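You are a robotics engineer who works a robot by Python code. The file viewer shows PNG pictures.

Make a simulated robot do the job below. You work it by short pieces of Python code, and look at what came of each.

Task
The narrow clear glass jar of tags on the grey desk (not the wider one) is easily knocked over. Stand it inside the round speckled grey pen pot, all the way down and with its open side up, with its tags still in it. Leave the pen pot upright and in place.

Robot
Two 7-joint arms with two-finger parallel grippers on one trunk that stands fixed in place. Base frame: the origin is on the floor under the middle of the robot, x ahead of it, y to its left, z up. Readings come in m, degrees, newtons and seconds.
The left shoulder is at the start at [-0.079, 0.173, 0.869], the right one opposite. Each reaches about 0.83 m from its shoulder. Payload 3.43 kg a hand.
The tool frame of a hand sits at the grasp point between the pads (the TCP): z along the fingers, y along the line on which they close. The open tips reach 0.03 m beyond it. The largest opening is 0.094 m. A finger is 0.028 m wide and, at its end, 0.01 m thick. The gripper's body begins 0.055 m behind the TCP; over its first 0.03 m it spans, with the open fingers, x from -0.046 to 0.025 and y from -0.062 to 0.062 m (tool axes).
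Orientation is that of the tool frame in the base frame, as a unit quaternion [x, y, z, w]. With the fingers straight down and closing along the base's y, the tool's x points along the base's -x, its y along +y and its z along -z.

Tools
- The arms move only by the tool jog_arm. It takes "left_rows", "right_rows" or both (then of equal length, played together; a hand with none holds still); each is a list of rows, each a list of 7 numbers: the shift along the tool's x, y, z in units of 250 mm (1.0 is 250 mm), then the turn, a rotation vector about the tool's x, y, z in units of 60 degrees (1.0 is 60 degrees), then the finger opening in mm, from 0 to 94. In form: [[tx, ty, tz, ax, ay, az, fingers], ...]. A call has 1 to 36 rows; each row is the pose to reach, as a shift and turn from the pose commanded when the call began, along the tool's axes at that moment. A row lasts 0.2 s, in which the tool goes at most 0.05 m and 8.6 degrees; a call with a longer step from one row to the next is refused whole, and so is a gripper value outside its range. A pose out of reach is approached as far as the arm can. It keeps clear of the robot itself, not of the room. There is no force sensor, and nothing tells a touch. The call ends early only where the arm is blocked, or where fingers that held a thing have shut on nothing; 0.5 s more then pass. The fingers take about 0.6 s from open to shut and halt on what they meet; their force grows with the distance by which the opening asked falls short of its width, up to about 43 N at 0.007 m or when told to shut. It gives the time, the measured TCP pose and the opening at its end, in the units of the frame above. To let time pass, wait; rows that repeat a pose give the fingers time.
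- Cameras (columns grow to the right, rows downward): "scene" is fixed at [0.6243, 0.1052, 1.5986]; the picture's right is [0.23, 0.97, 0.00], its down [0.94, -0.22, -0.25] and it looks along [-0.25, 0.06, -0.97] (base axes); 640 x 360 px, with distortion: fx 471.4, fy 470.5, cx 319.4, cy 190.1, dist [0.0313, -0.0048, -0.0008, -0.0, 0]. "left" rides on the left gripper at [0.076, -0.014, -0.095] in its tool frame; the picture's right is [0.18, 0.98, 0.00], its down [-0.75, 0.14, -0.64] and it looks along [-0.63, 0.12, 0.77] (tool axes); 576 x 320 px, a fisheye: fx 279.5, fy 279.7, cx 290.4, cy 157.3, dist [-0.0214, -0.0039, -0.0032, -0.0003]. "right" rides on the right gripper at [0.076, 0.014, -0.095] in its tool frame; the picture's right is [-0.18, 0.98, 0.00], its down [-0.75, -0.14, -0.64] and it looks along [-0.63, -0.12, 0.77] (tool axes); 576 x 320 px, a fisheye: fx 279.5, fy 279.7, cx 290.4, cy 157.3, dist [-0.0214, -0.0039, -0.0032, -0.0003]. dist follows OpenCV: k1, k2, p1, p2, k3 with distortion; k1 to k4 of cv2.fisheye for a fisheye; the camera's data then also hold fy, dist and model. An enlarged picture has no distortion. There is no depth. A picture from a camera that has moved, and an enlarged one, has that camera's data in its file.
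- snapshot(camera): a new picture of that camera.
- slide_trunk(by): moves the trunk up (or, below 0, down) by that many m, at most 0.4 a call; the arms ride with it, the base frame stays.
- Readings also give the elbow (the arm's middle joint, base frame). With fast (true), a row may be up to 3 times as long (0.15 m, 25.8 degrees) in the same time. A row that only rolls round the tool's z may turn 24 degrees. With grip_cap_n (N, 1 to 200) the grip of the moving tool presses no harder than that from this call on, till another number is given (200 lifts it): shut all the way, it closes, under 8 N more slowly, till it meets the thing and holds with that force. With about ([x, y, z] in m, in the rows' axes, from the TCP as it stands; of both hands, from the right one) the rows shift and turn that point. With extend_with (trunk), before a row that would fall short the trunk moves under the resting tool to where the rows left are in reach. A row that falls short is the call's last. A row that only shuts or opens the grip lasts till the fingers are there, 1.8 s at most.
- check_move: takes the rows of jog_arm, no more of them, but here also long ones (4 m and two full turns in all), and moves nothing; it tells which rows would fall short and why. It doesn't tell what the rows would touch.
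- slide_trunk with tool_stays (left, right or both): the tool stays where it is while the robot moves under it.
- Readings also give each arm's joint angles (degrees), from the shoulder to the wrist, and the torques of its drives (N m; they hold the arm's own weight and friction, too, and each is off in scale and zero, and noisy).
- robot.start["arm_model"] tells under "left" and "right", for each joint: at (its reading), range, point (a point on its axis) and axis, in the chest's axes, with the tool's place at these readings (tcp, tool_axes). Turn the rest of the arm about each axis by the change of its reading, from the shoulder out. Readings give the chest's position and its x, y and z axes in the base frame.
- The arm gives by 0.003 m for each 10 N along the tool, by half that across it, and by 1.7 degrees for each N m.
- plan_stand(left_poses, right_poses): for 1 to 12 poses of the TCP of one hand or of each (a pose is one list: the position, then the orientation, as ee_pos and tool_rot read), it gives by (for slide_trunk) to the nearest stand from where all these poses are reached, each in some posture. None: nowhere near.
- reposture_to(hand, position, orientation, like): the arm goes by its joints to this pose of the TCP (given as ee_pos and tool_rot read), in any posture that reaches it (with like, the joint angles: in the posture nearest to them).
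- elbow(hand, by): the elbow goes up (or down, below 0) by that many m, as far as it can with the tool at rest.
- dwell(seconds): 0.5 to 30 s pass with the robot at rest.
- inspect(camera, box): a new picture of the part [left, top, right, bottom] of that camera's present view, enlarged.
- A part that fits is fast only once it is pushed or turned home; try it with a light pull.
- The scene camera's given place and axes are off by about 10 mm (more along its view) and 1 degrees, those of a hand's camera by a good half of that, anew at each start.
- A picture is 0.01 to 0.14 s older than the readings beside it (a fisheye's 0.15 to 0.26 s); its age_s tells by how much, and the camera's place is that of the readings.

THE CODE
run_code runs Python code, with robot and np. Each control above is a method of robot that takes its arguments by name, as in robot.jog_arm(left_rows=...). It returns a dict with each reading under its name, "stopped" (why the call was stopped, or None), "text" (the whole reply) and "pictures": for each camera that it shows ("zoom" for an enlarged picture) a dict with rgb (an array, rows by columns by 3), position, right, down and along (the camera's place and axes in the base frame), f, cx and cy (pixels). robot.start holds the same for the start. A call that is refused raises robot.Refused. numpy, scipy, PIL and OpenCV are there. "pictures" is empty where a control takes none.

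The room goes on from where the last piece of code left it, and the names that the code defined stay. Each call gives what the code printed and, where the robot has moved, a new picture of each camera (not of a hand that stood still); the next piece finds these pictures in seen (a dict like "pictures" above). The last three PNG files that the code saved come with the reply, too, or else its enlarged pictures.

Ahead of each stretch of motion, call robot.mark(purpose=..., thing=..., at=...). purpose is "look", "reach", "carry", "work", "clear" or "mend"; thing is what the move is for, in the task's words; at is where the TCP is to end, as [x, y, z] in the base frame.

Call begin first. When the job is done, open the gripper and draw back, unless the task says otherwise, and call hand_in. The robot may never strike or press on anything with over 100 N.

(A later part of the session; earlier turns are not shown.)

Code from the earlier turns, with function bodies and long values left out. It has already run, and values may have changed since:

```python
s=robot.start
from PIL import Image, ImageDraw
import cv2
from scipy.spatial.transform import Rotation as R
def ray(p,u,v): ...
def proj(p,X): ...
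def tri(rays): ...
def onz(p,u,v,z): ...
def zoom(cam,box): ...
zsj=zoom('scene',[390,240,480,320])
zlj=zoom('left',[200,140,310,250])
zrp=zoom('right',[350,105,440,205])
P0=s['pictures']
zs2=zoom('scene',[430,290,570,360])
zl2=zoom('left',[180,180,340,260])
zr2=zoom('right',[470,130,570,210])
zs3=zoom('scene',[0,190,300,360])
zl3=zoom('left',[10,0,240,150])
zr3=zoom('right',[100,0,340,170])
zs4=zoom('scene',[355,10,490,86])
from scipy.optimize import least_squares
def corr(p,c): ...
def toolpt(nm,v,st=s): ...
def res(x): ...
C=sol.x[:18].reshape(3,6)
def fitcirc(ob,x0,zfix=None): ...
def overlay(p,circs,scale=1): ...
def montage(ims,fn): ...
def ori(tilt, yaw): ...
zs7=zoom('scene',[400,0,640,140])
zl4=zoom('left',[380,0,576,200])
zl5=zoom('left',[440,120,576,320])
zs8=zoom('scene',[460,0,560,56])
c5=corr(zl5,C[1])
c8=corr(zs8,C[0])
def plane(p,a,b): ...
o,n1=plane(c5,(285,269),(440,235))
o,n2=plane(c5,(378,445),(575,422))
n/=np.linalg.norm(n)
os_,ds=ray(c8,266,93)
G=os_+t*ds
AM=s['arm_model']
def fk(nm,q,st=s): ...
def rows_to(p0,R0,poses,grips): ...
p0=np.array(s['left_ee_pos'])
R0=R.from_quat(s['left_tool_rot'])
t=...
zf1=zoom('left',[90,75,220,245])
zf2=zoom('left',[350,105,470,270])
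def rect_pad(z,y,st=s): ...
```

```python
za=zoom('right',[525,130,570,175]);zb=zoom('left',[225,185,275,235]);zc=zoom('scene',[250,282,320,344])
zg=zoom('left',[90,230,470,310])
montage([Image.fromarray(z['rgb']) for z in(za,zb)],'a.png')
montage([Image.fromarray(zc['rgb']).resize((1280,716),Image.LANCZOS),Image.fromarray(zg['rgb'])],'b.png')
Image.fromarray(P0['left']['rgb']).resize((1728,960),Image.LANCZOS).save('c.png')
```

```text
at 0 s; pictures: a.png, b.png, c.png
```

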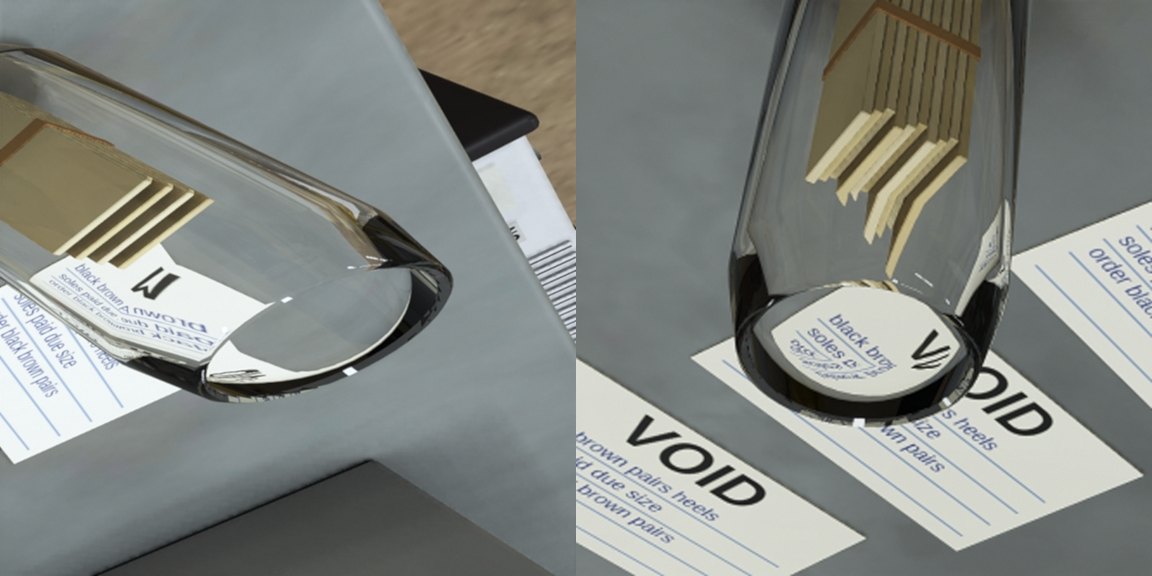

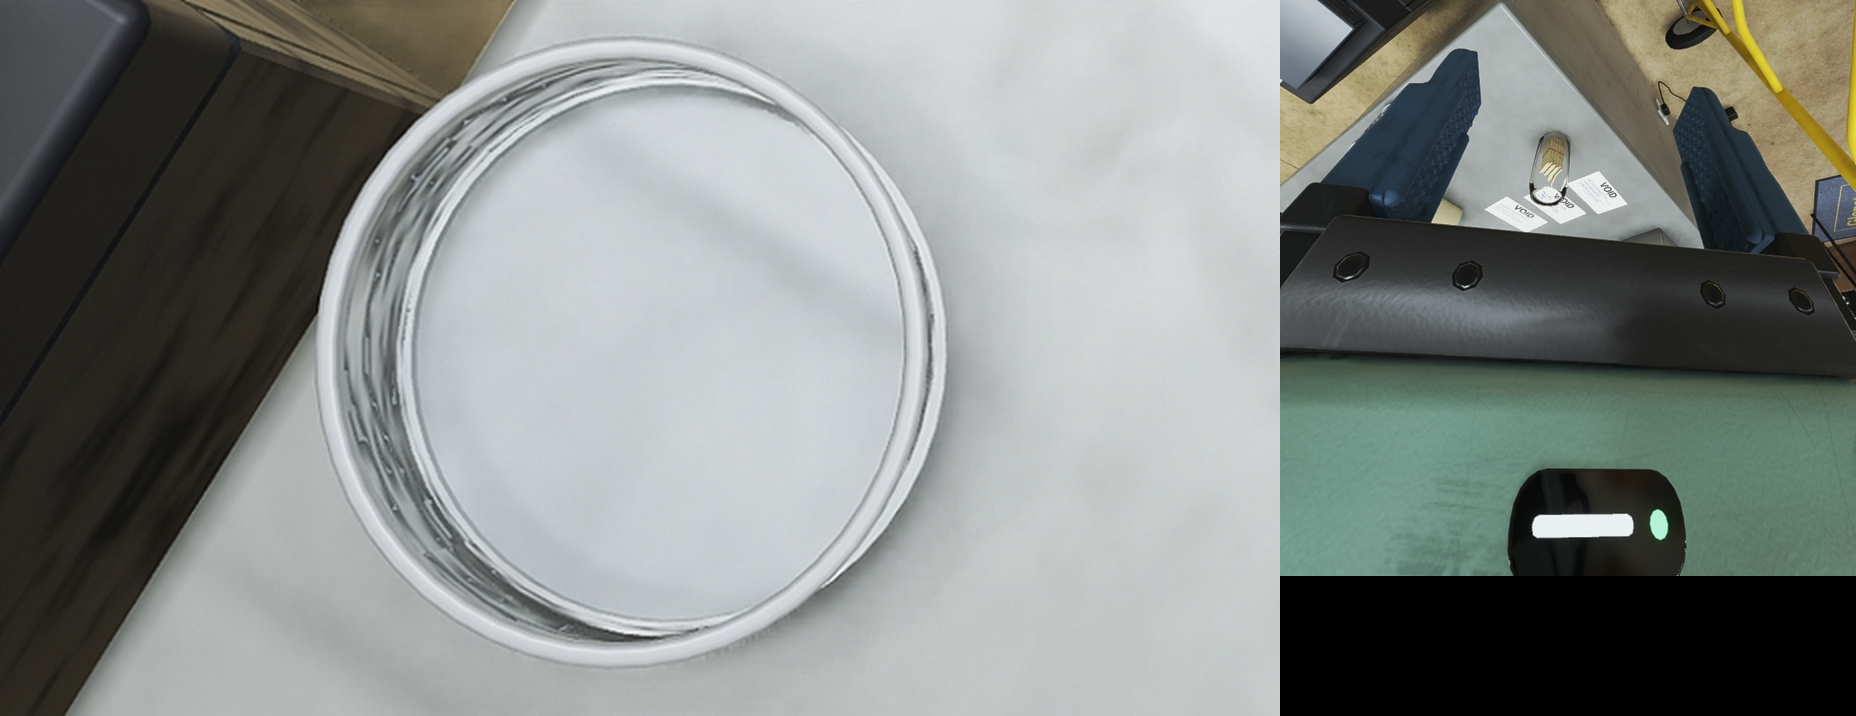

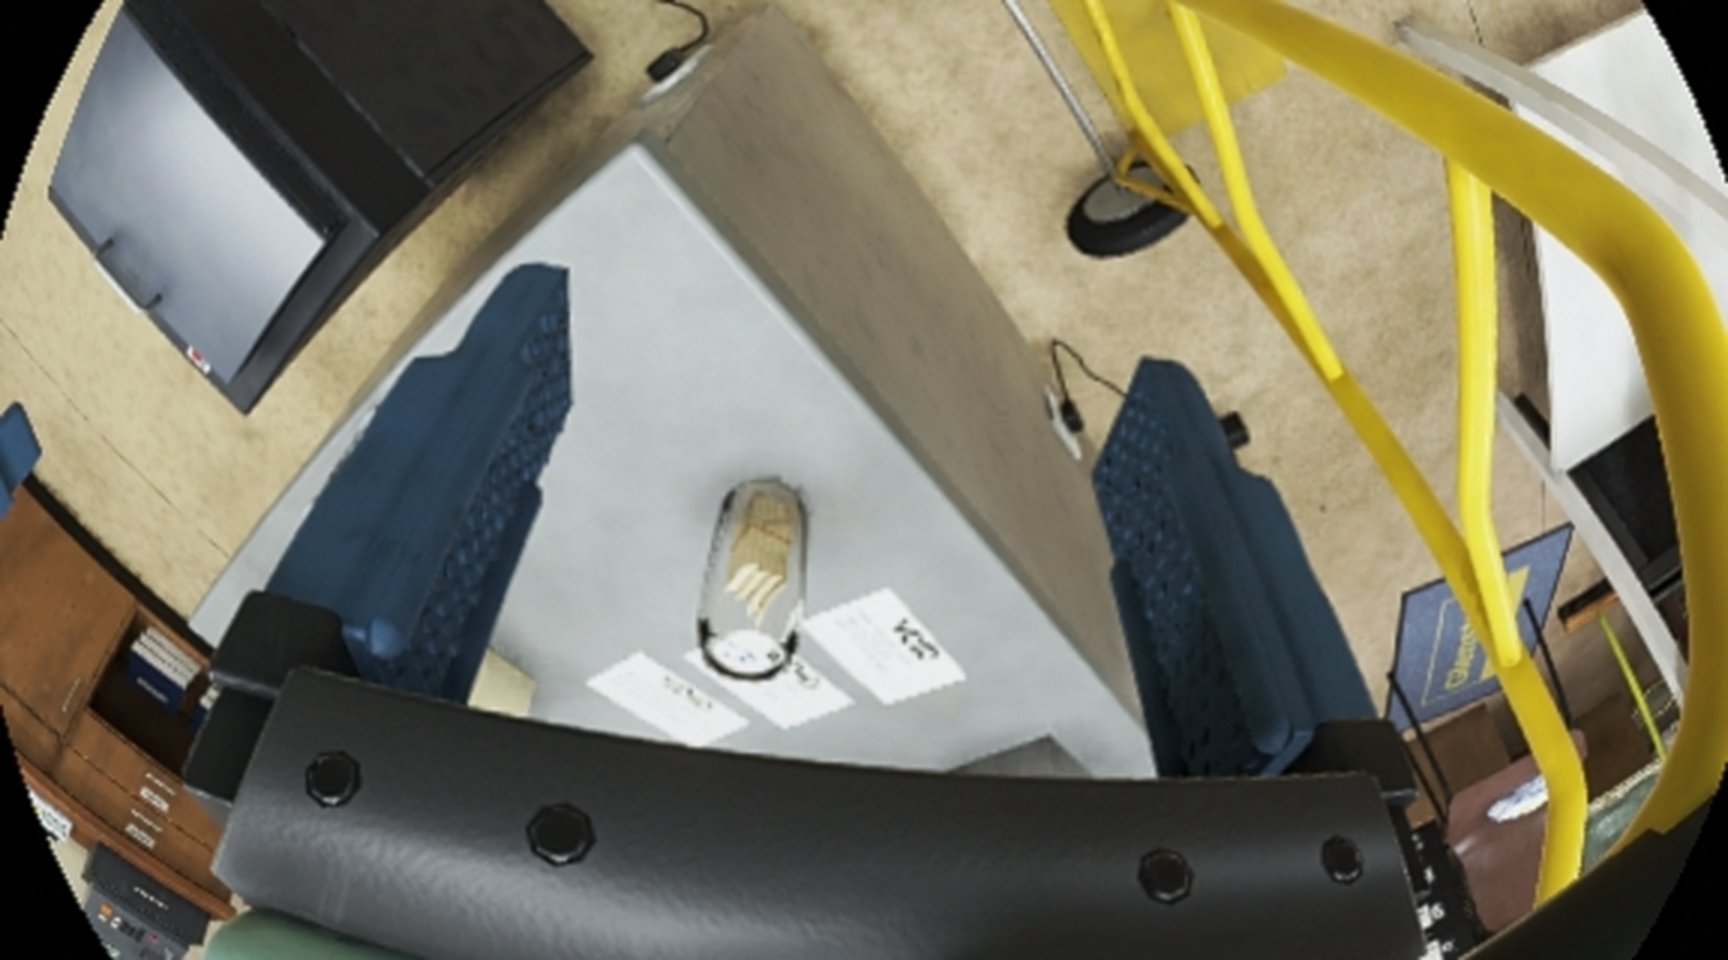

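```python
from scipy.interpolate import CubicSpline, PchipInterpolator
def path(wps,n,kind=CubicSpline):
    W=np.array(wps,float)
    d=np.r_[0,np.cumsum(np.linalg.norm(np.diff(W[:,:3],axis=0),axis=1)+0.001*np.abs(np.diff(W[:,3:],axis=0)).sum(1))];d/=d[-1]
    f=kind(d,W) if len(W)>2 else (lambda u:W[0]+np.outer(u,W[1]-W[0]))
    t=np.arange(1,n+1)/n;u=3*t**2-2*t**3
    return [(w[:3],ori(w[3],w[4])) for w in f(u)]
wps=[[*p0,0,0],[0.316,0.258,1.036,3,0],[0.39,0.238,0.978,25,5],[0.50,0.267,0.915,50,9]]
ps=path(wps,16)
for p,Rk in ps:
    loc=Rk.inv().apply(G-p)
    dbox=np.linalg.norm(np.maximum(0,np.maximum(np.array([-0.06,-0.062,-0.26])-loc,loc-np.array([0.06,0.062,0.03]))))
    print(p,p+Rk.apply([0,0,-0.205]),round(dbox,3))
rows=rows_to(p0,R0,ps,[94]*len(ps))
print(robot.check_move(left_rows=rows)['text'])
```

```text
[0.3117 0.2932 1.0469] [0.3113 0.2932 1.2519] 0.005
[0.3114 0.2824 1.0447] [0.3096 0.2824 1.2497] 0.016
[0.3129 0.2681 1.0405] [0.3071 0.2681 1.2454] 0.03
[0.318  0.2538 1.0336] [0.3045 0.2538 1.2381] 0.044
[0.328  0.2424 1.0237] [0.3022 0.2421 1.2271] 0.055
[0.3432 0.2357 1.0111] [0.3009 0.2343 1.2116] 0.062
[0.3633 0.2342 0.9962] [0.301  0.2307 1.1915] 0.064
[0.3867 0.2373 0.9802] [0.3032 0.2303 1.1673] 0.064
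[0.4114 0.2435 0.9642] [0.3078 0.232  1.1407] 0.061
[0.4354 0.251  0.9496] [0.3144 0.2347 1.1143] 0.058
[0.4565 0.258  0.9373] [0.3221 0.2376 1.0907] 0.056
[0.4736 0.2632 0.9278] [0.3298 0.2399 1.0721] 0.057
[0.4861 0.2661 0.9214] [0.3363 0.2415 1.0591] 0.058
[0.4942 0.2672 0.9175] [0.3411 0.2422 1.0515] 0.06
[0.4986 0.2672 0.9156] [0.3439 0.2424 1.0478] 0.061
[0.5   0.267 0.915] [0.3449 0.2424 1.0468] 0.061
every row is in reach
at 0 s; pictures: scene
```

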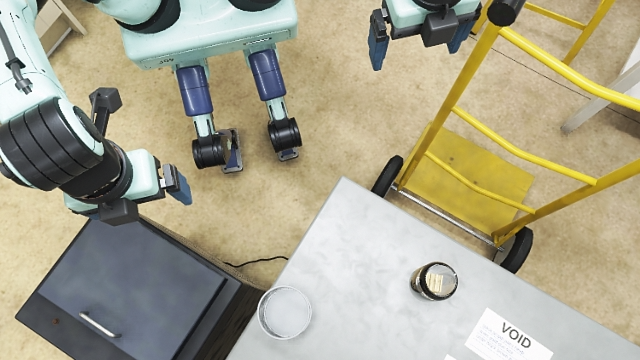

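```python
robot.mark(purpose='reach',thing='narrow clear glass jar of tags',at=[0.50,0.267,0.915])
s1=robot.jog_arm(left_rows=rows)
print(s1['text'])
cmd=ps[-1]
```

```text
clock: 3.7
left_ee_pos: [0.5012, 0.2644, 0.9164]
left_tool_rot: [-0.07, 0.904, 0.032, 0.421]
left_grip_width: 0.0939
left_joint angles: [-2.6, 8.7, 1.5, 96.9, -63.7, 21.9, 51.0]
left_joint torques: [-4.02, -12.53, 2.66, -7.03, -0.1, -0.63, -0.01]
left_elbow: [0.0623, 0.2743, 1.1423]
right_ee_pos: [0.4185, -0.0986, 0.9914]
right_tool_rot: [0.0, 1.0, -0.001, 0.0]
right_grip_width: 0.0939
right_joint angles: [-26.0, 30.3, 2.2, 45.0, -24.7, 102.2, 20.0]
right_joint torques: [-6.7, -9.27, 1.85, -5.41, 0.04, -0.03, -0.1]
right_elbow: [0.1474, -0.1822, 1.1031]
left joints allow a turn about the tool's z of: [220.0, -120.0]
trunk travel left (down, up): [-0.144, 0.191]
chest position: [-0.1091, 0.0005, 0.8743]
chest axes: [[0.9795, 0.0, -0.2012], [0.0, 1.0, 0.0], [0.2012, 0.0, 0.9795]]
at 4 s; pictures: scene, left
```

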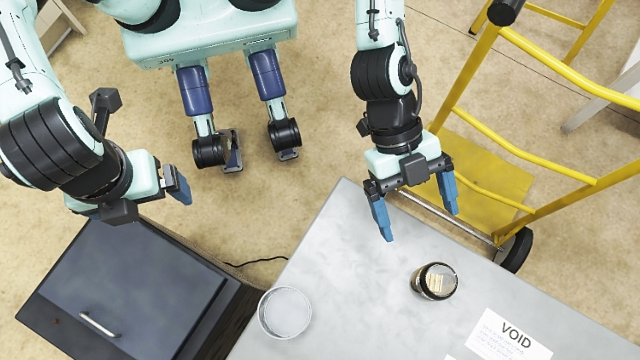

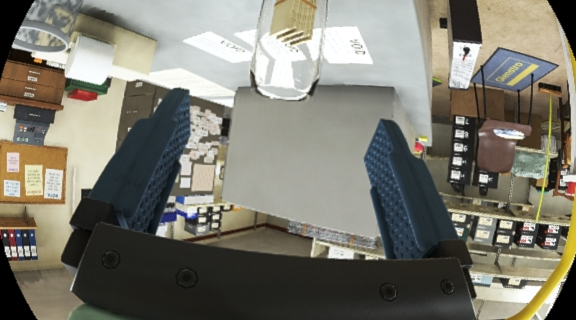

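```python
y1=zoom('left',[215,0,360,110]);y2=zoom('left',[0,0,110,80]);y3=zoom('left',[20,0,440,240]);y4=zoom('scene',[360,160,500,310]);y5=zoom('left',[170,10,390,80])
y6=zoom('left',[240,40,335,105])
sn=robot.snapshot(camera='left');print(sn['text']);print({a:b for a,b in y1.items() if a!='rgb'})
montage([Image.fromarray(z['rgb']) for z in(y1,y2,y6)],'a.png')
Image.fromarray(y3['rgb']).rotate(180).resize((1152,1152),Image.LANCZOS).save('b.png')
montage([Image.fromarray(y4['rgb']).resize((1280,716),Image.LANCZOS),Image.fromarray(y5['rgb'])],'c.png')
```

```text
taken
{'position': array([0.3825, 0.2329, 0.9181]), 'right': array([-0.265 ,  0.9539, -0.1411]), 'down': array([-0.0272,  0.1388,  0.99  ]), 'along': array([ 0.9639,  0.2662, -0.0108]), 'f': 953.3, 'cx': 300.0, 'cy': 682.4, 'age_s': 0.154}
at 4 s; pictures: a.png, b.png, c.png
```

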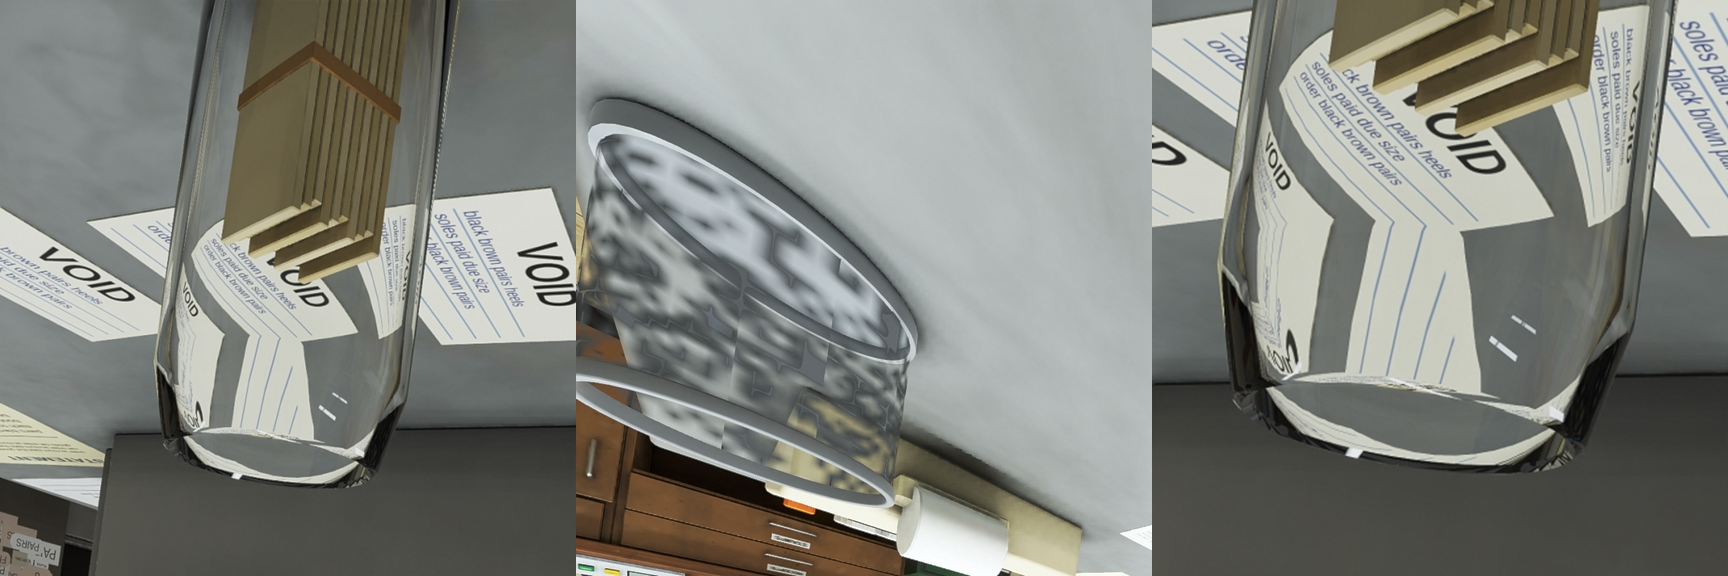

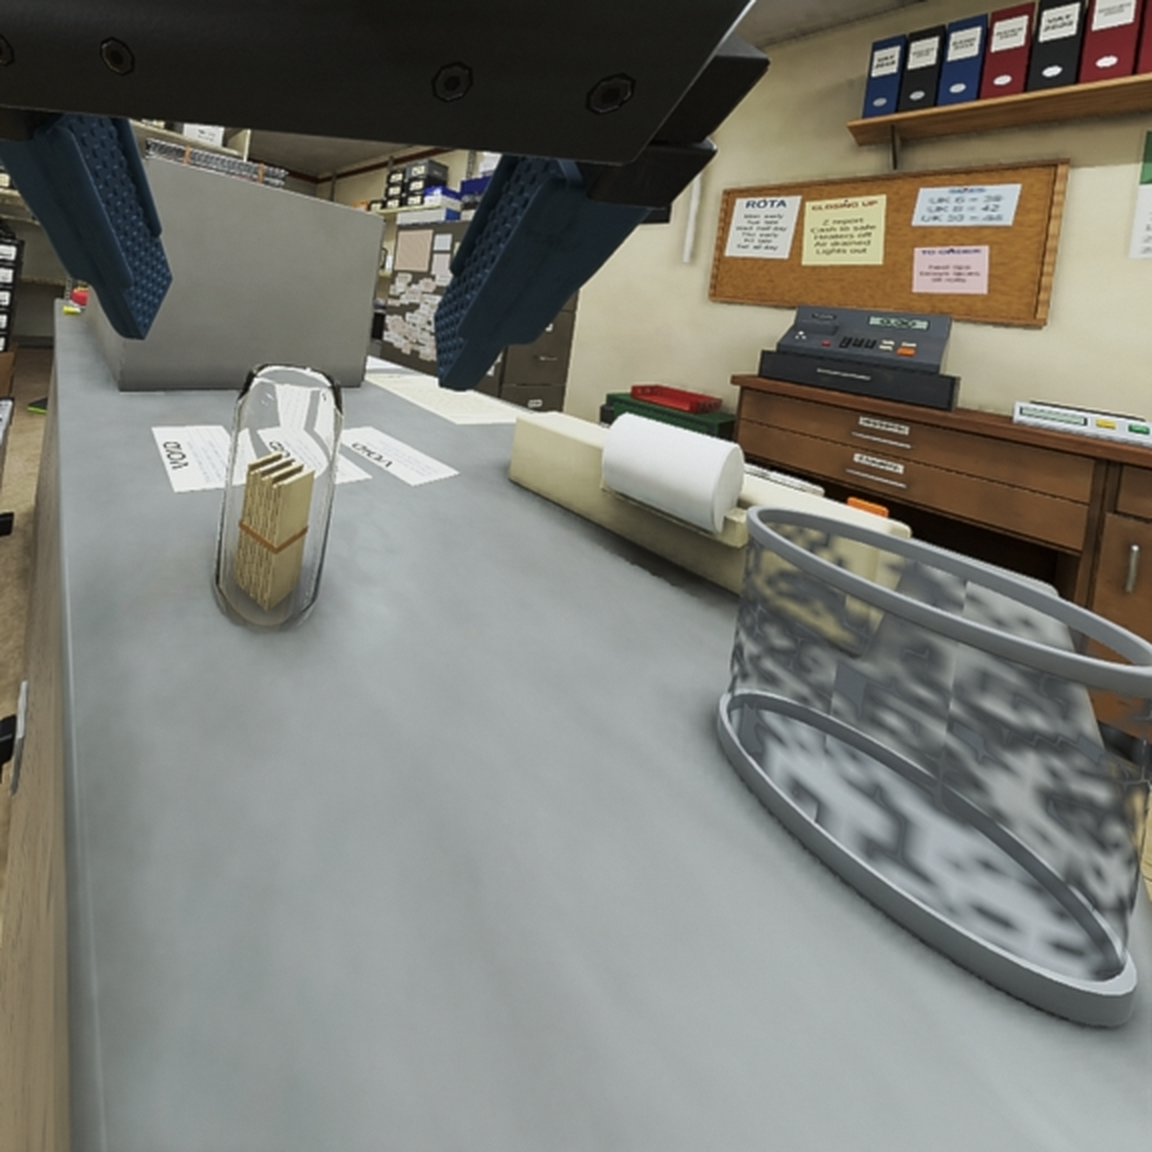

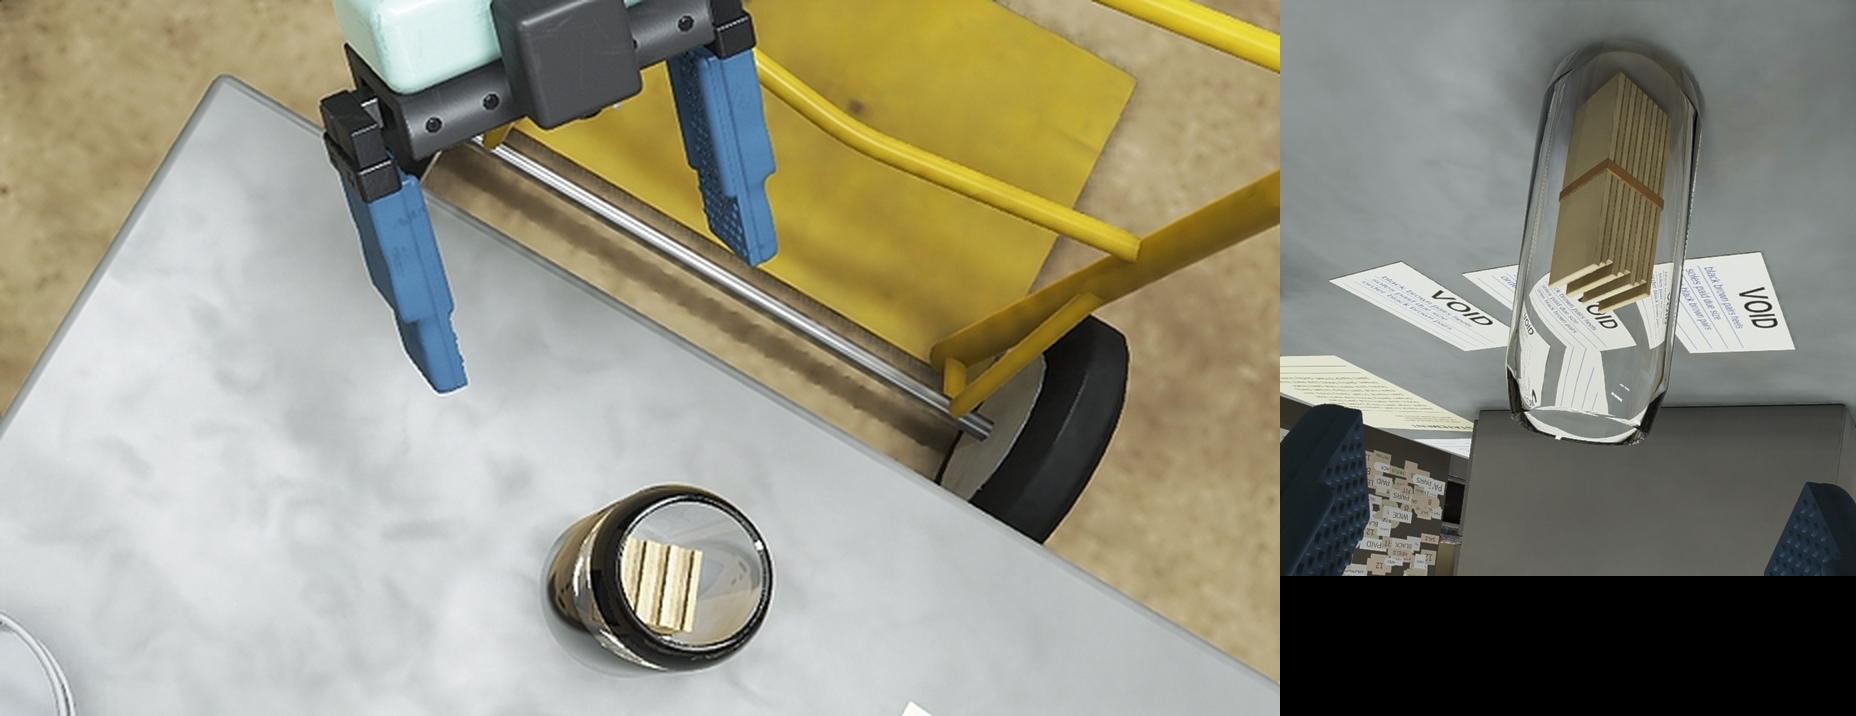

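```python
y7=zoom('left',[2,0,84,62]);y8=zoom('left',[395,110,450,170])
def grid(z,sc=2,step=50):
    im=Image.fromarray(z['rgb']).resize((z['rgb'].shape[1]*sc,z['rgb'].shape[0]*sc),Image.LANCZOS)
    return im
grid(y7).save('a.png');grid(y6).save('b.png');grid(y8,1).rotate(180).save('c.png')
print(fk('left',s1['left_joint angles'],s1))
```

```text
(array([[-0.1096,  0.1197,  0.7228],
       [-0.0797,  0.1739,  0.8683],
       [-0.0473,  0.2061,  0.9535],
       [ 0.0618,  0.2769,  1.1413],
       [ 0.163 ,  0.2731,  1.1313],
       [ 0.344 ,  0.2412,  1.0469],
       [ 0.397 ,  0.2492,  1.0018],
       [ 0.4992,  0.2647,  0.915 ]]), array([[-0.6363, -0.15  ,  0.7567],
       [-0.0971,  0.9887,  0.1145],
       [-0.7653, -0.0006, -0.6436]]))
at 4 s; pictures: a.png, b.png, c.png
```

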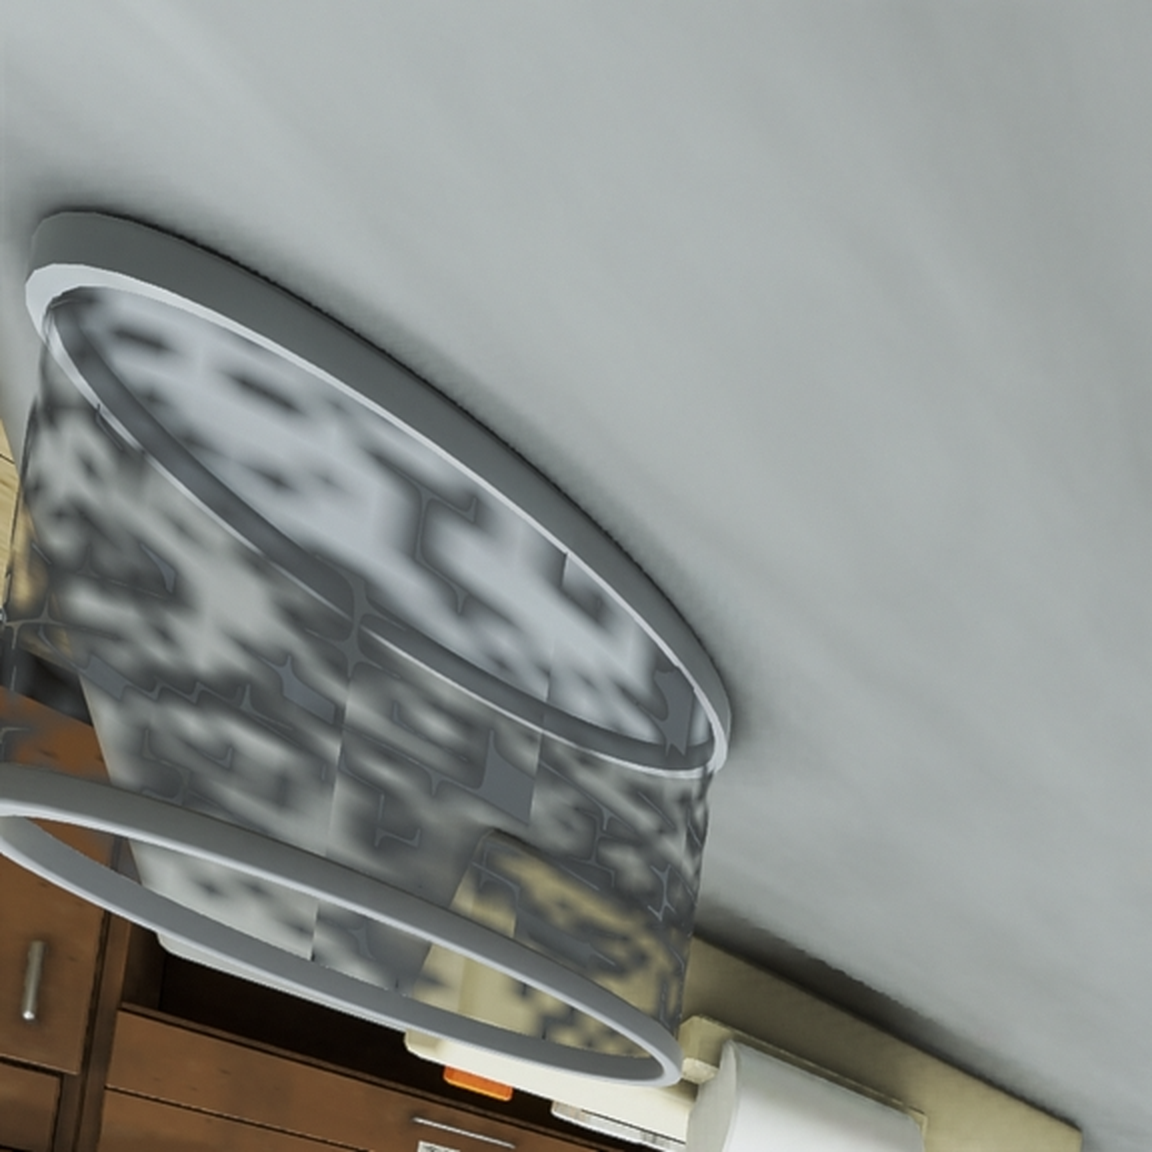

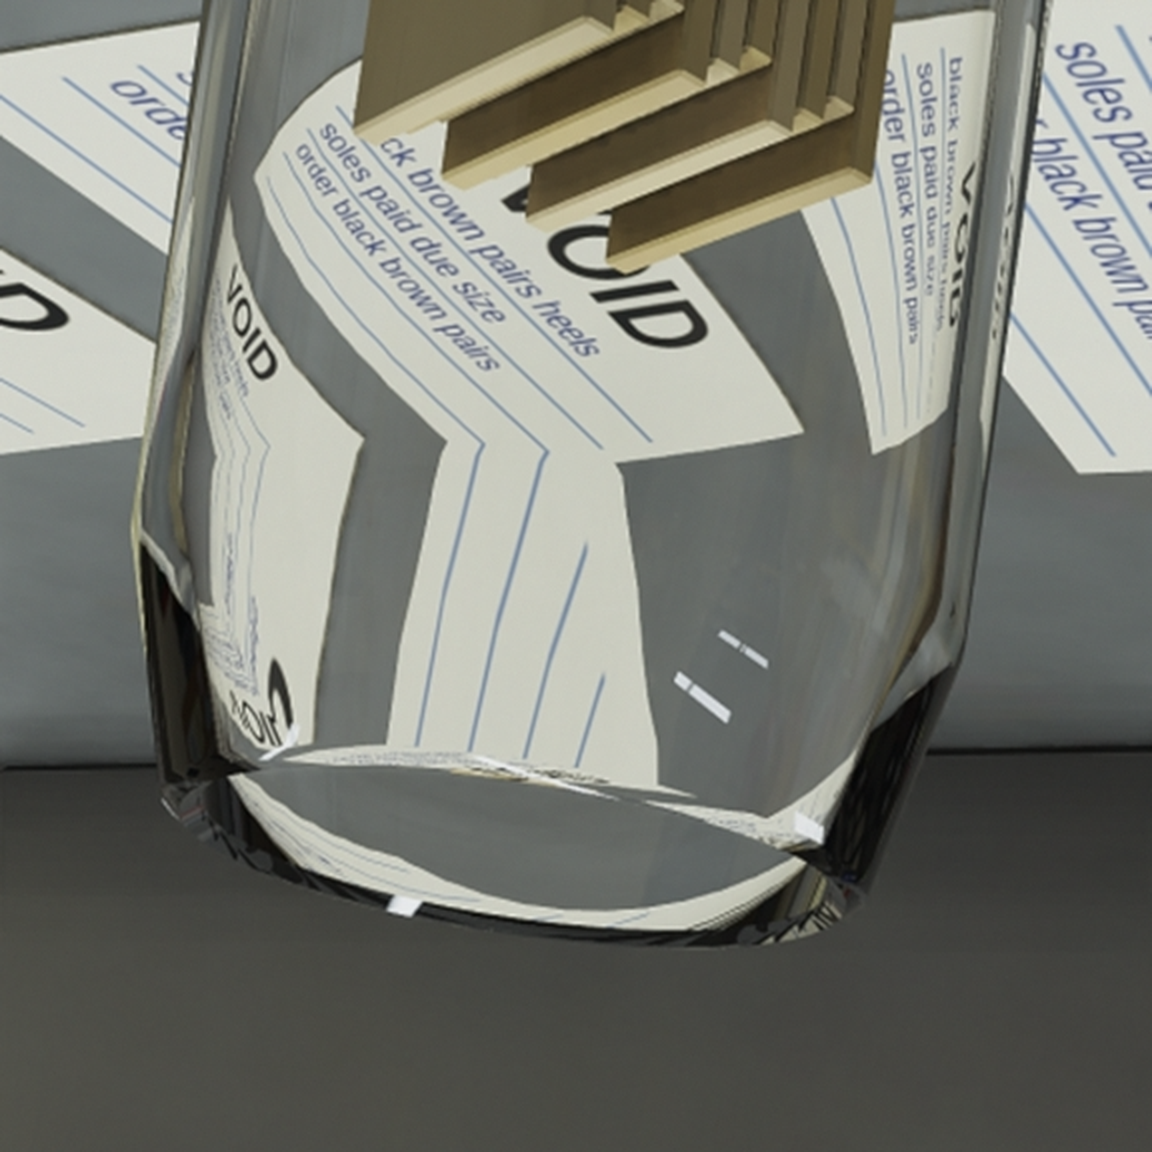

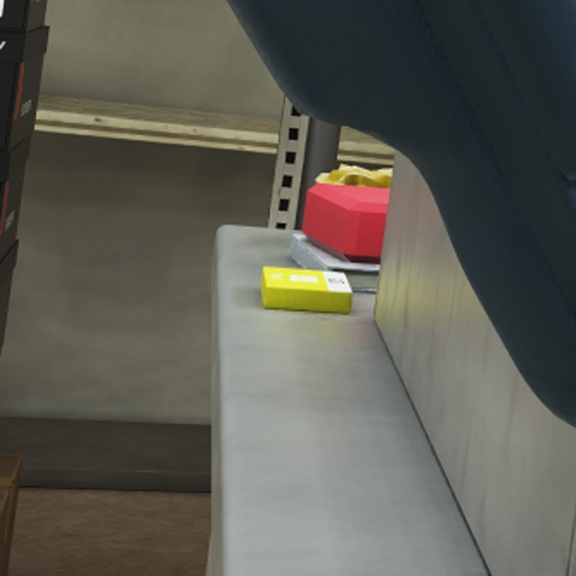

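```python
states=[s,s1]
def H(pts):return [(u/2,v/2) for u,v in pts]
# views: ('S',pic) ('R',pic) (k,pic) for left hand in state k
PT={
'BTR':[('R',zr2,205,326),(0,zl2,385,321)],
'CBL':[('R',zr2,184,249),(0,zl2,328,231),('S',zs2,158,270)],
'CBR':[('R',zr2,242,320),(0,zl2,420,323),(1,y1,441,344)],
'CTL':[('S',zs2,263,98),(0,zl2,423,191),(1,y1,551,187)],
'CTR':[('S',zs2,563,305),(0,zl2,510,297),(1,y5,514,350)],
'BTL':[('S',zs2,79,313),('R',zr2,130,263)],
'BBL':[(0,zl2,192,270),(1,y1,88,221)],
'ABL':[(0,zl2,72,308),(1,y5,50,279)],
'ATL':[(0,zl2,141,270),(1,y5,120,262)],
'lid1':[('S',zs3,480,187),('R',zr3,522,287),(0,zl3,365,490)],
'lid2':[('S',zs3,85,213),('R',zr3,123,302)],
'lock':[('S',zs3,122,274),('R',zr3,187,343)],
}
TP=[(0,zf1,439,87,0,[0.014,-0.047,0.03]),(0,zf1,450,216,0,[-0.014,-0.047,0.03]),(0,zf2,147,63,0,[0.014,0.047,0.03]),(0,zf2,93,180,0,[-0.014,0.047,0.03]),
('S',y4,233.5,192,1,[-0.014,-0.047,0.03]),('S',y4,375.5,133,1,[-0.014,0.047,0.03]),('S',y4,355.5,115.5,1,[0.014,0.047,0.03]),
('S',zs4,448,206,0,[-0.014,0.047,0.03]),('S',zs4,126,279,0,[-0.014,-0.047,0.03])]
CI={'ptop':[(1,y7,H([(0,790),(200,830),(400,912),(560,985),(668,1070),(100,893),(300,975),(500,1047),(620,1072)])),('S',zc,H([(327,355),(622,48),(915,350),(622,655)])),('R',zrp,[(272,420),(284,452),(320,480),(355,491)])],
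'pring':[(1,y7,H([(26,290),(75,264),(200,303),(400,415),(600,572),(700,685),(728,750),(200,517),(450,692),(670,778)])),('R',zrp,[(176,195),(195,135),(232,92),(197,252),(240,276),(283,281)]),('S',zc,H([(946,345)]))],
'pbot':[(1,y7,H([(75,212),(200,247),(400,366),(600,527),(700,645)]))],
'jrim':[(1,y6,H([(160,800),(865,895),(400,917),(700,947),(250,868)])),('R',za,[(453,280),(350,376),(205,398)]),(0,zb,[(284,427),(400,370),(166,360)]),('S',zsj,[(277,178),(348,108),(419,180),(348,251)])],
'jsh':[(1,y6,H([(132,530),(960,660)]))]}
CY=[(1,y6,H([(202,0),(133,520),(1050,0),(962,650)])),(1,y1,[(211,0),(458,0)]),(0,zb,[(153,262),(452,20),(436,270)]),('R',za,[(100,84),(375,208),(115,358)])]
pn=list(PT)
def rawray(p,u,v):return ray(p,u,v)
def build():
    global RC
    RC={}
def cr(p,u,v):
    k=(id(p),u,v)
    if k not in RC:RC[k]=ray(p,u,v)
    return RC[k]
build()
def unpack(x):
    n=len(states);return x[:6],x[6:12],x[12:18],x[18:34],x[34:34+6*n].reshape(n,6),x[34+6*n:].reshape(-1,3)
def mkview(x):
    cs,crr,cl,g,E,X=unpack(x);V={};TT={}
    for k,c,o in(('S',cs,P0['scene']['position']),('R',crr,P0['right']['position'])):
        M=R.from_rotvec(c[3:]).as_matrix();V[k]=(M,np.array(o)+c[:3])
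    for i,st in enumerate(states):
        Rt=R.from_quat(st['left_tool_rot']).as_matrix();pt_=np.array(st['left_ee_pos'])
        Re=R.from_rotvec(E[i,3:]).as_matrix();TT[i]=(Re@Rt,pt_+E[i,:3])
        M=Re@Rt@R.from_rotvec(cl[3:]).as_matrix()@Rt.T
        V[i]=(M,pt_+E[i,:3]+Re@Rt@(camloc+cl[:3]))
    return V,TT
camloc=R0.inv().apply(P0['left']['position']-p0)
print(camloc,R.from_quat(s1['left_tool_rot']).inv().apply(y1['position']-np.array(s1['left_ee_pos'])))
print(R0.inv().apply(P0['left']['along']),R.from_quat(s1['left_tool_rot']).inv().apply(y1['along']))
print(R0.inv().apply(P0['left']['right']),R.from_quat(s1['left_tool_rot']).inv().apply(y1['right']))
tt=np.linspace(0,2*np.pi,721)[:-1];UC=np.stack([np.cos(tt),np.sin(tt),0*tt],1);UT=np.stack([-np.sin(tt),np.cos(tt),0*tt],1)
def dcirc(o,d,c,r):
    P=np.array(c)+r*UC-o;e=P-np.outer(P@d,d);i=np.argmin((e**2).sum(1))
    n=np.cross(d,UT[i]);n/=np.linalg.norm(n);return e[i]@n
def res2(x):
    cs,crr,cl,g,E,X=unpack(x);V,TT=mkview(x);r=[]
    zd,px,py,pz,pr,prz,prr,jx,jy,jr,jsz,jz,jrr,fw,fy,fz=g
    def rr(k,p,u,v):return V[k][1],V[k][0]@cr(p,u,v)[1]
    r+=list(cs[:3]/[0.008,0.008,0.014])+list(cs[3:]/0.014)
    for c in(crr,cl): r+=list(c[:3]/0.004)+list(c[3:]/0.008)
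    r+=list((E/[.0008,.0008,.0008,.002,.002,.002]).ravel())
    r+=[(fw-1)/0.03,fy/0.001,fz/0.0007]
    for n,P in zip(pn,X):
        for k,p,u,v in PT[n]:
            o,d=rr(k,p,u,v);r+=list(np.cross(P-o,d)/(0.0015 if n[0]=='l' else 0.0005))
        if n[0]!='l':r.append((P[2]-zd-0.0004)/0.0003)
    for k,p,u,v,i,loc in TP:
        o,d=rr(k,p,u,v);P=TT[i][1]+TT[i][0]@[loc[0]*fw,loc[1]+np.sign(loc[1])*fy,loc[2]+fz]
        r+=list(np.cross(P-o,d)/(0.0007 if k=='S' else 0.0003))
    cc={'ptop':([px,py,pz],pr),'pring':([px,py,prz],prr),'pbot':([px,py,zd],prr),'jrim':([jx,jy,jz],jrr),'jsh':([jx,jy,jsz],jr)}
    for n,ob in CI.items():
        for k,p,pts in ob:
            for u,v in pts:r.append(dcirc(*rr(k,p,u,v),*cc[n])/0.0005)
    for k,p,pts in CY:
        for u,v in pts:
            o,d=rr(k,p,u,v);n=np.cross(d,[0,0,1]);n/=np.linalg.norm(n);r.append((abs((np.array([jx,jy,0])-o)@n)-jr)/0.0004)
    return np.array(r)
X0=np.array([tri([ray(*o[1:]) for o in PT[n]])[0] for n in pn])
g0=[0.75,0.5916,0.0408,0.846,0.039,0.76,0.0405,0.6,0.2834,0.029,0.851,0.868,0.025,1,0,0]
x0=np.r_[C[0],C[2],np.zeros(6),g0,np.zeros(12),X0.ravel()]
so=least_squares(res2,x0,x_scale=0.001,loss='soft_l1',f_scale=2)
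gn='zd,px,py,pz,pr,prz,prr,jx,jy,jr,jsz,jz,jrr,fw,fy,fz'.split(',')
sd=np.sqrt(np.diag(np.linalg.inv(so.jac.T@so.jac)))
u=unpack(so.x);print(so.cost,len(so.fun),np.abs(so.fun).max());print(u[0],u[1],u[2],u[4],sep='\n')
for n,a,b in zip(gn,u[3],sd[18:34]):print(n,round(a,4),round(b,4))
```

```text
[ 0.0764 -0.0169 -0.0963] [ 0.0773 -0.0129 -0.0946]
[-0.6316  0.1183  0.7662] [-0.6311  0.1152  0.7671]
[0.1843 0.9829 0.0002] [0.1815 0.9834 0.0017]
75.81379581365164 224 3.915677478275774
[-0.005  -0.0022 -0.0072 -0.014   0.008  -0.0052]
[ 0.0018 -0.0017 -0.0062 -0.0062  0.0063 -0.0141]
[ 0.0003  0.0066  0.0095 -0.003  -0.0028  0.0086]
[[ 0.0004 -0.0008  0.001  -0.0015 -0.0016 -0.0025]
 [-0.0004  0.001  -0.0007  0.0011  0.0014  0.0022]]
zd 0.7399 0.0017
px 0.5986 0.0016
py 0.0384 0.0015
pz 0.8346 0.0013
pr 0.0397 0.0003
prz 0.7491 0.0017
prr 0.0411 0.0003
jx 0.6081 0.0014
jy 0.2836 0.001
jr 0.0296 0.0002
jsz 0.8425 0.0051
jz 0.8607 0.0012
jrr 0.0245 0.0002
fw 0.9717 0.0128
fy 0.0008 0.0003
fz -0.0008 0.0008
at 4 s; pictures: none, as the robot has not moved
```

```python
y9=zoom('scene',[365,185,475,247])
grid(y9).save('a.png')
V,TT=mkview(so.x)
def cv(k,p):
    q=dict(p);q['position']=V[k][1]
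    for a in('right','down','along'):q[a]=V[k][0]@np.array(p[a])
    return q
g=dict(zip(gn,u[3]))
overlay(cv(1,y7),[[g['px'],g['py'],g['zd']+0.003,0.038],[g['px'],g['py'],g['pz']+0.0025,g['pr']]]).resize((1152,1152),Image.LANCZOS).save('b.png')
cs=[[g['jx'],g['jy'],g['zd'],0.0265],[g['jx'],g['jy'],g['jsz'],g['jr']],[g['jx'],g['jy'],g['jz'],g['jrr']]]
montage([overlay(cv(1,y5),cs),overlay(cv(1,y6),cs),overlay(cv(0,zlj),cs)],'c.png')
```

```text
at 4 s; pictures: a.png, b.png, c.png
```

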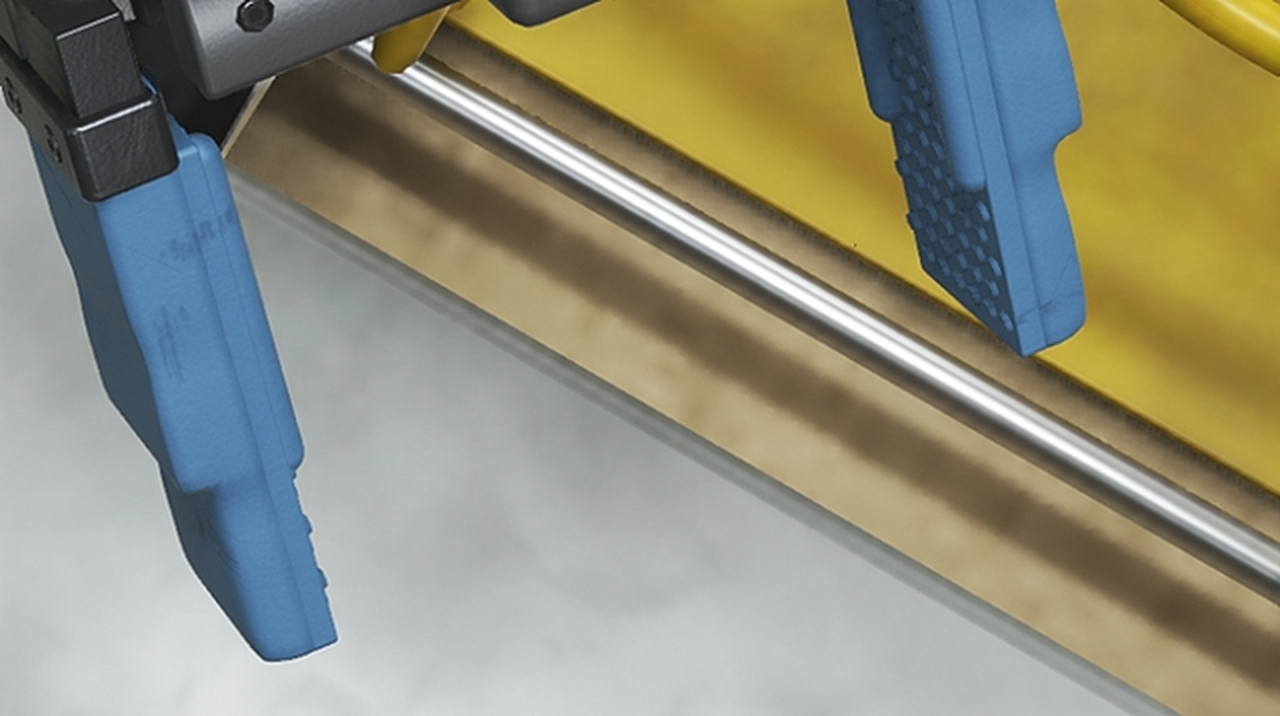

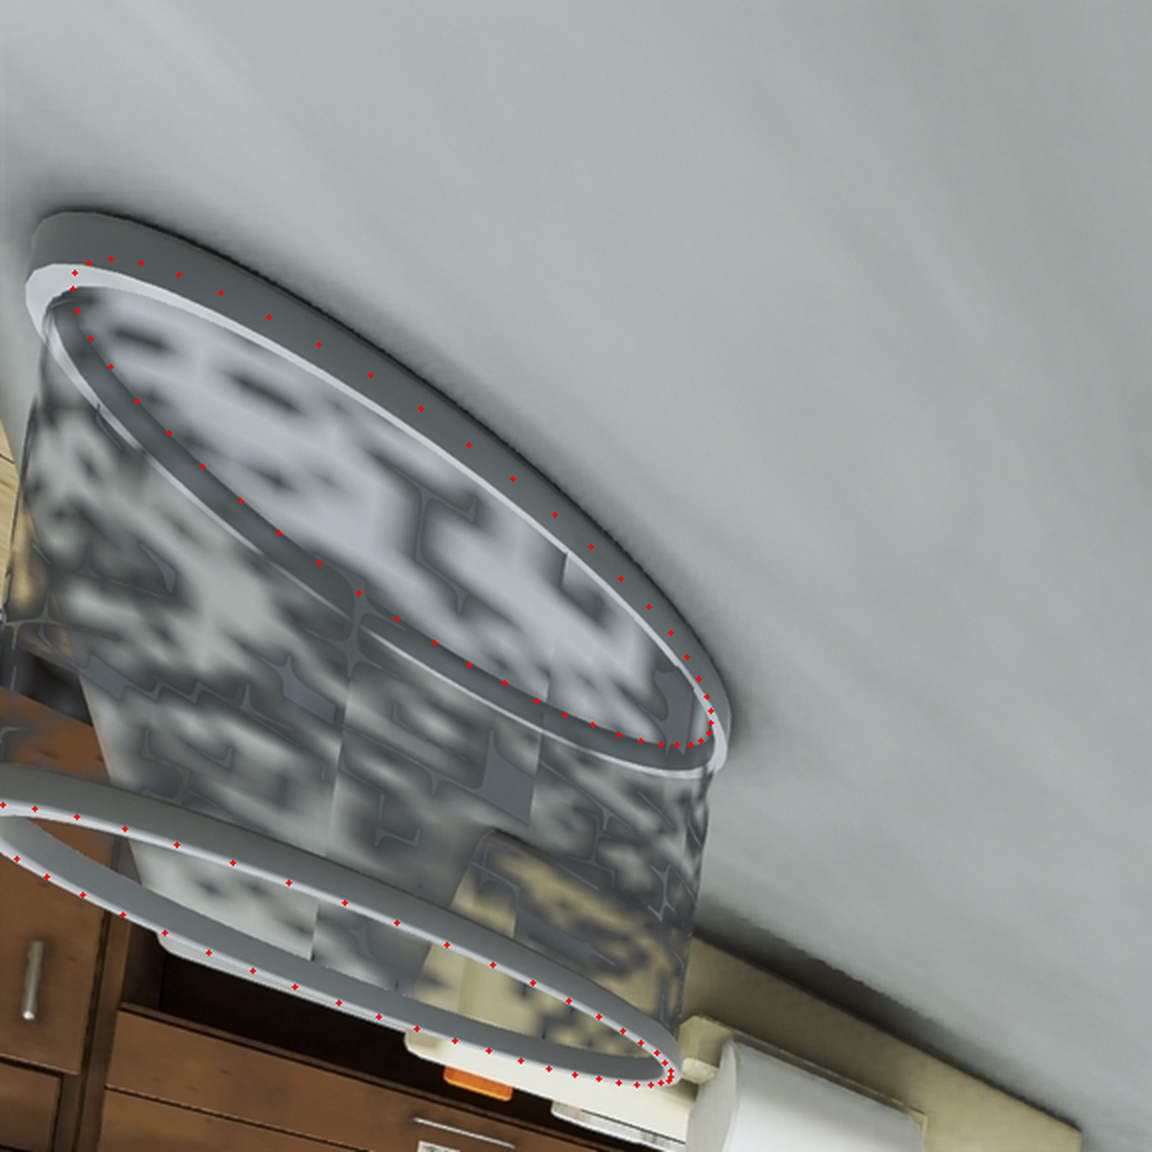

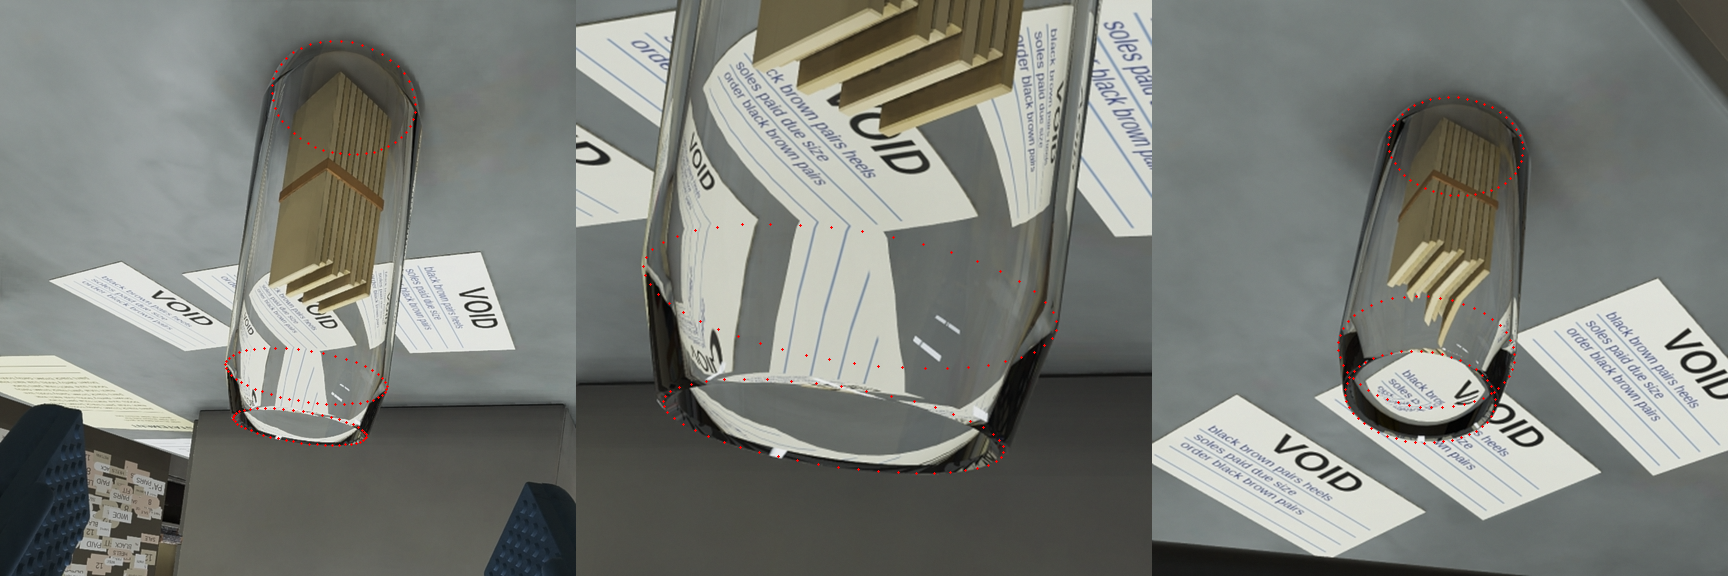

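```python
TP=TP[:4]+TP[7:]+[('S',y9,337/2,641/2,1,[-0.014,-0.047,0.03]),('S',y9,1021/2,356/2,1,[-0.014,0.047,0.03]),('S',y9,922/2,268/2,1,[0.014,0.047,0.03])]*2
CI['jsh']=[(1,y6,H([(132,530),(960,660),(483,443),(548,451),(363,437),(620,465)]))]
camloc=np.array([0.076,-0.014,-0.095])
so=least_squares(res2,so.x,x_scale=0.001,loss='soft_l1',f_scale=2)
def report():
    global u,g,V,TT
    sd=np.sqrt(np.diag(np.linalg.inv(so.jac.T@so.jac)))
    u=unpack(so.x);print(so.cost,len(so.fun),np.abs(so.fun).max());print(u[0],u[1],u[2],u[4],sep='\n')
    print(', '.join(f'{n} {a:.4f}({b:.4f})' for n,a,b in zip(gn,u[3],sd[18:34])))
    g=dict(zip(gn,u[3]));V,TT=mkview(so.x)
report()
print(TT[1])
Rg=ori(50,9)
corner=np.array([0.0137,0,0.0297])
hd=np.array([np.cos(np.radians(9)),np.sin(np.radians(9)),0])
cg=np.array([g['jx'],g['jy'],g['zd']+0.0962])+0.001*hd
pg=cg-Rg.apply(corner);print(pg,pg-TT[1][1])
```

```text
74.9442376489832 237 3.9207398120678567
[-0.0058 -0.0017 -0.0074 -0.0144  0.0071 -0.0056]
[ 0.0017 -0.0014 -0.0063 -0.0062  0.0063 -0.0146]
[ 0.0006  0.0037  0.0083 -0.003  -0.0028  0.0089]
[[ 0.0004 -0.0008  0.001  -0.0014 -0.0015 -0.0025]
 [-0.0004  0.0009 -0.0007  0.0011  0.0014  0.0023]]
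zd 0.7400(0.0017), px 0.5984(0.0015), py 0.0385(0.0015), pz 0.8345(0.0013), pr 0.0397(0.0003), prz 0.7491(0.0016), prr 0.0411(0.0003), jx 0.6080(0.0013), jy 0.2835(0.0009), jr 0.0296(0.0002), jsz 0.8420(0.0012), jz 0.8608(0.0012), jrr 0.0245(0.0002), fw 0.9713(0.0125), fy 0.0008(0.0003), fz -0.0008(0.0008)
(array([[-0.6367, -0.1558,  0.7552],
       [-0.1002,  0.9878,  0.1193],
       [-0.7646,  0.0003, -0.6445]]), array([0.5008, 0.2653, 0.9157]))
[0.5952 0.2815 0.8658] [ 0.0945  0.0162 -0.0499]
at 4 s; pictures: none, as the robot has not moved
```

```python
cur=(TT[1][1].copy(),ori(50,9))
ps=path([[*cur[0],50,9],[*pg,50,9]],8)
robot.mark(purpose='reach',thing='narrow clear glass jar of tags',at=[float(a) for a in pg])
s2=robot.jog_arm(left_rows=rows_to(cur[0],cur[1],ps,[94]*8));cur=ps[-1]
print(s2['text'])
w1=zoom('left',[160,40,410,220]);w2=zoom('scene',[385,235,490,315])
grid(w1).save('a.png');grid(w2).save('b.png')
```

```text
clock: 5.7
left_ee_pos: [0.5932, 0.2798, 0.8664]
left_tool_rot: [-0.068, 0.904, 0.031, 0.42]
left_grip_width: 0.0939
left_joint angles: [3.4, 28.0, 5.4, 73.3, -54.4, 22.4, 37.9]
left_joint torques: [-5.44, -15.92, 2.27, -7.14, -0.19, -0.76, 0.07]
left_elbow: [0.1528, 0.2723, 1.0753]
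right_ee_pos: [0.4185, -0.0986, 0.9914]
right_tool_rot: [0.0, 1.0, -0.001, 0.0]
right_grip_width: 0.0939
right_joint angles: [-26.0, 30.3, 2.2, 45.0, -24.7, 102.2, 20.0]
right_joint torques: [-6.5, -9.23, 1.86, -5.39, 0.06, 0.02, -0.11]
right_elbow: [0.1474, -0.1822, 1.1031]
left joints allow a turn about the tool's z of: [220.0, -220.0]
trunk travel left (down, up): [-0.144, 0.191]
chest position: [-0.1091, 0.0005, 0.8743]
chest axes: [[0.9795, 0.0, -0.2012], [0.0, 1.0, 0.0], [0.2012, 0.0, 0.9795]]
at 6 s; pictures: scene, left, a.png, b.png
```

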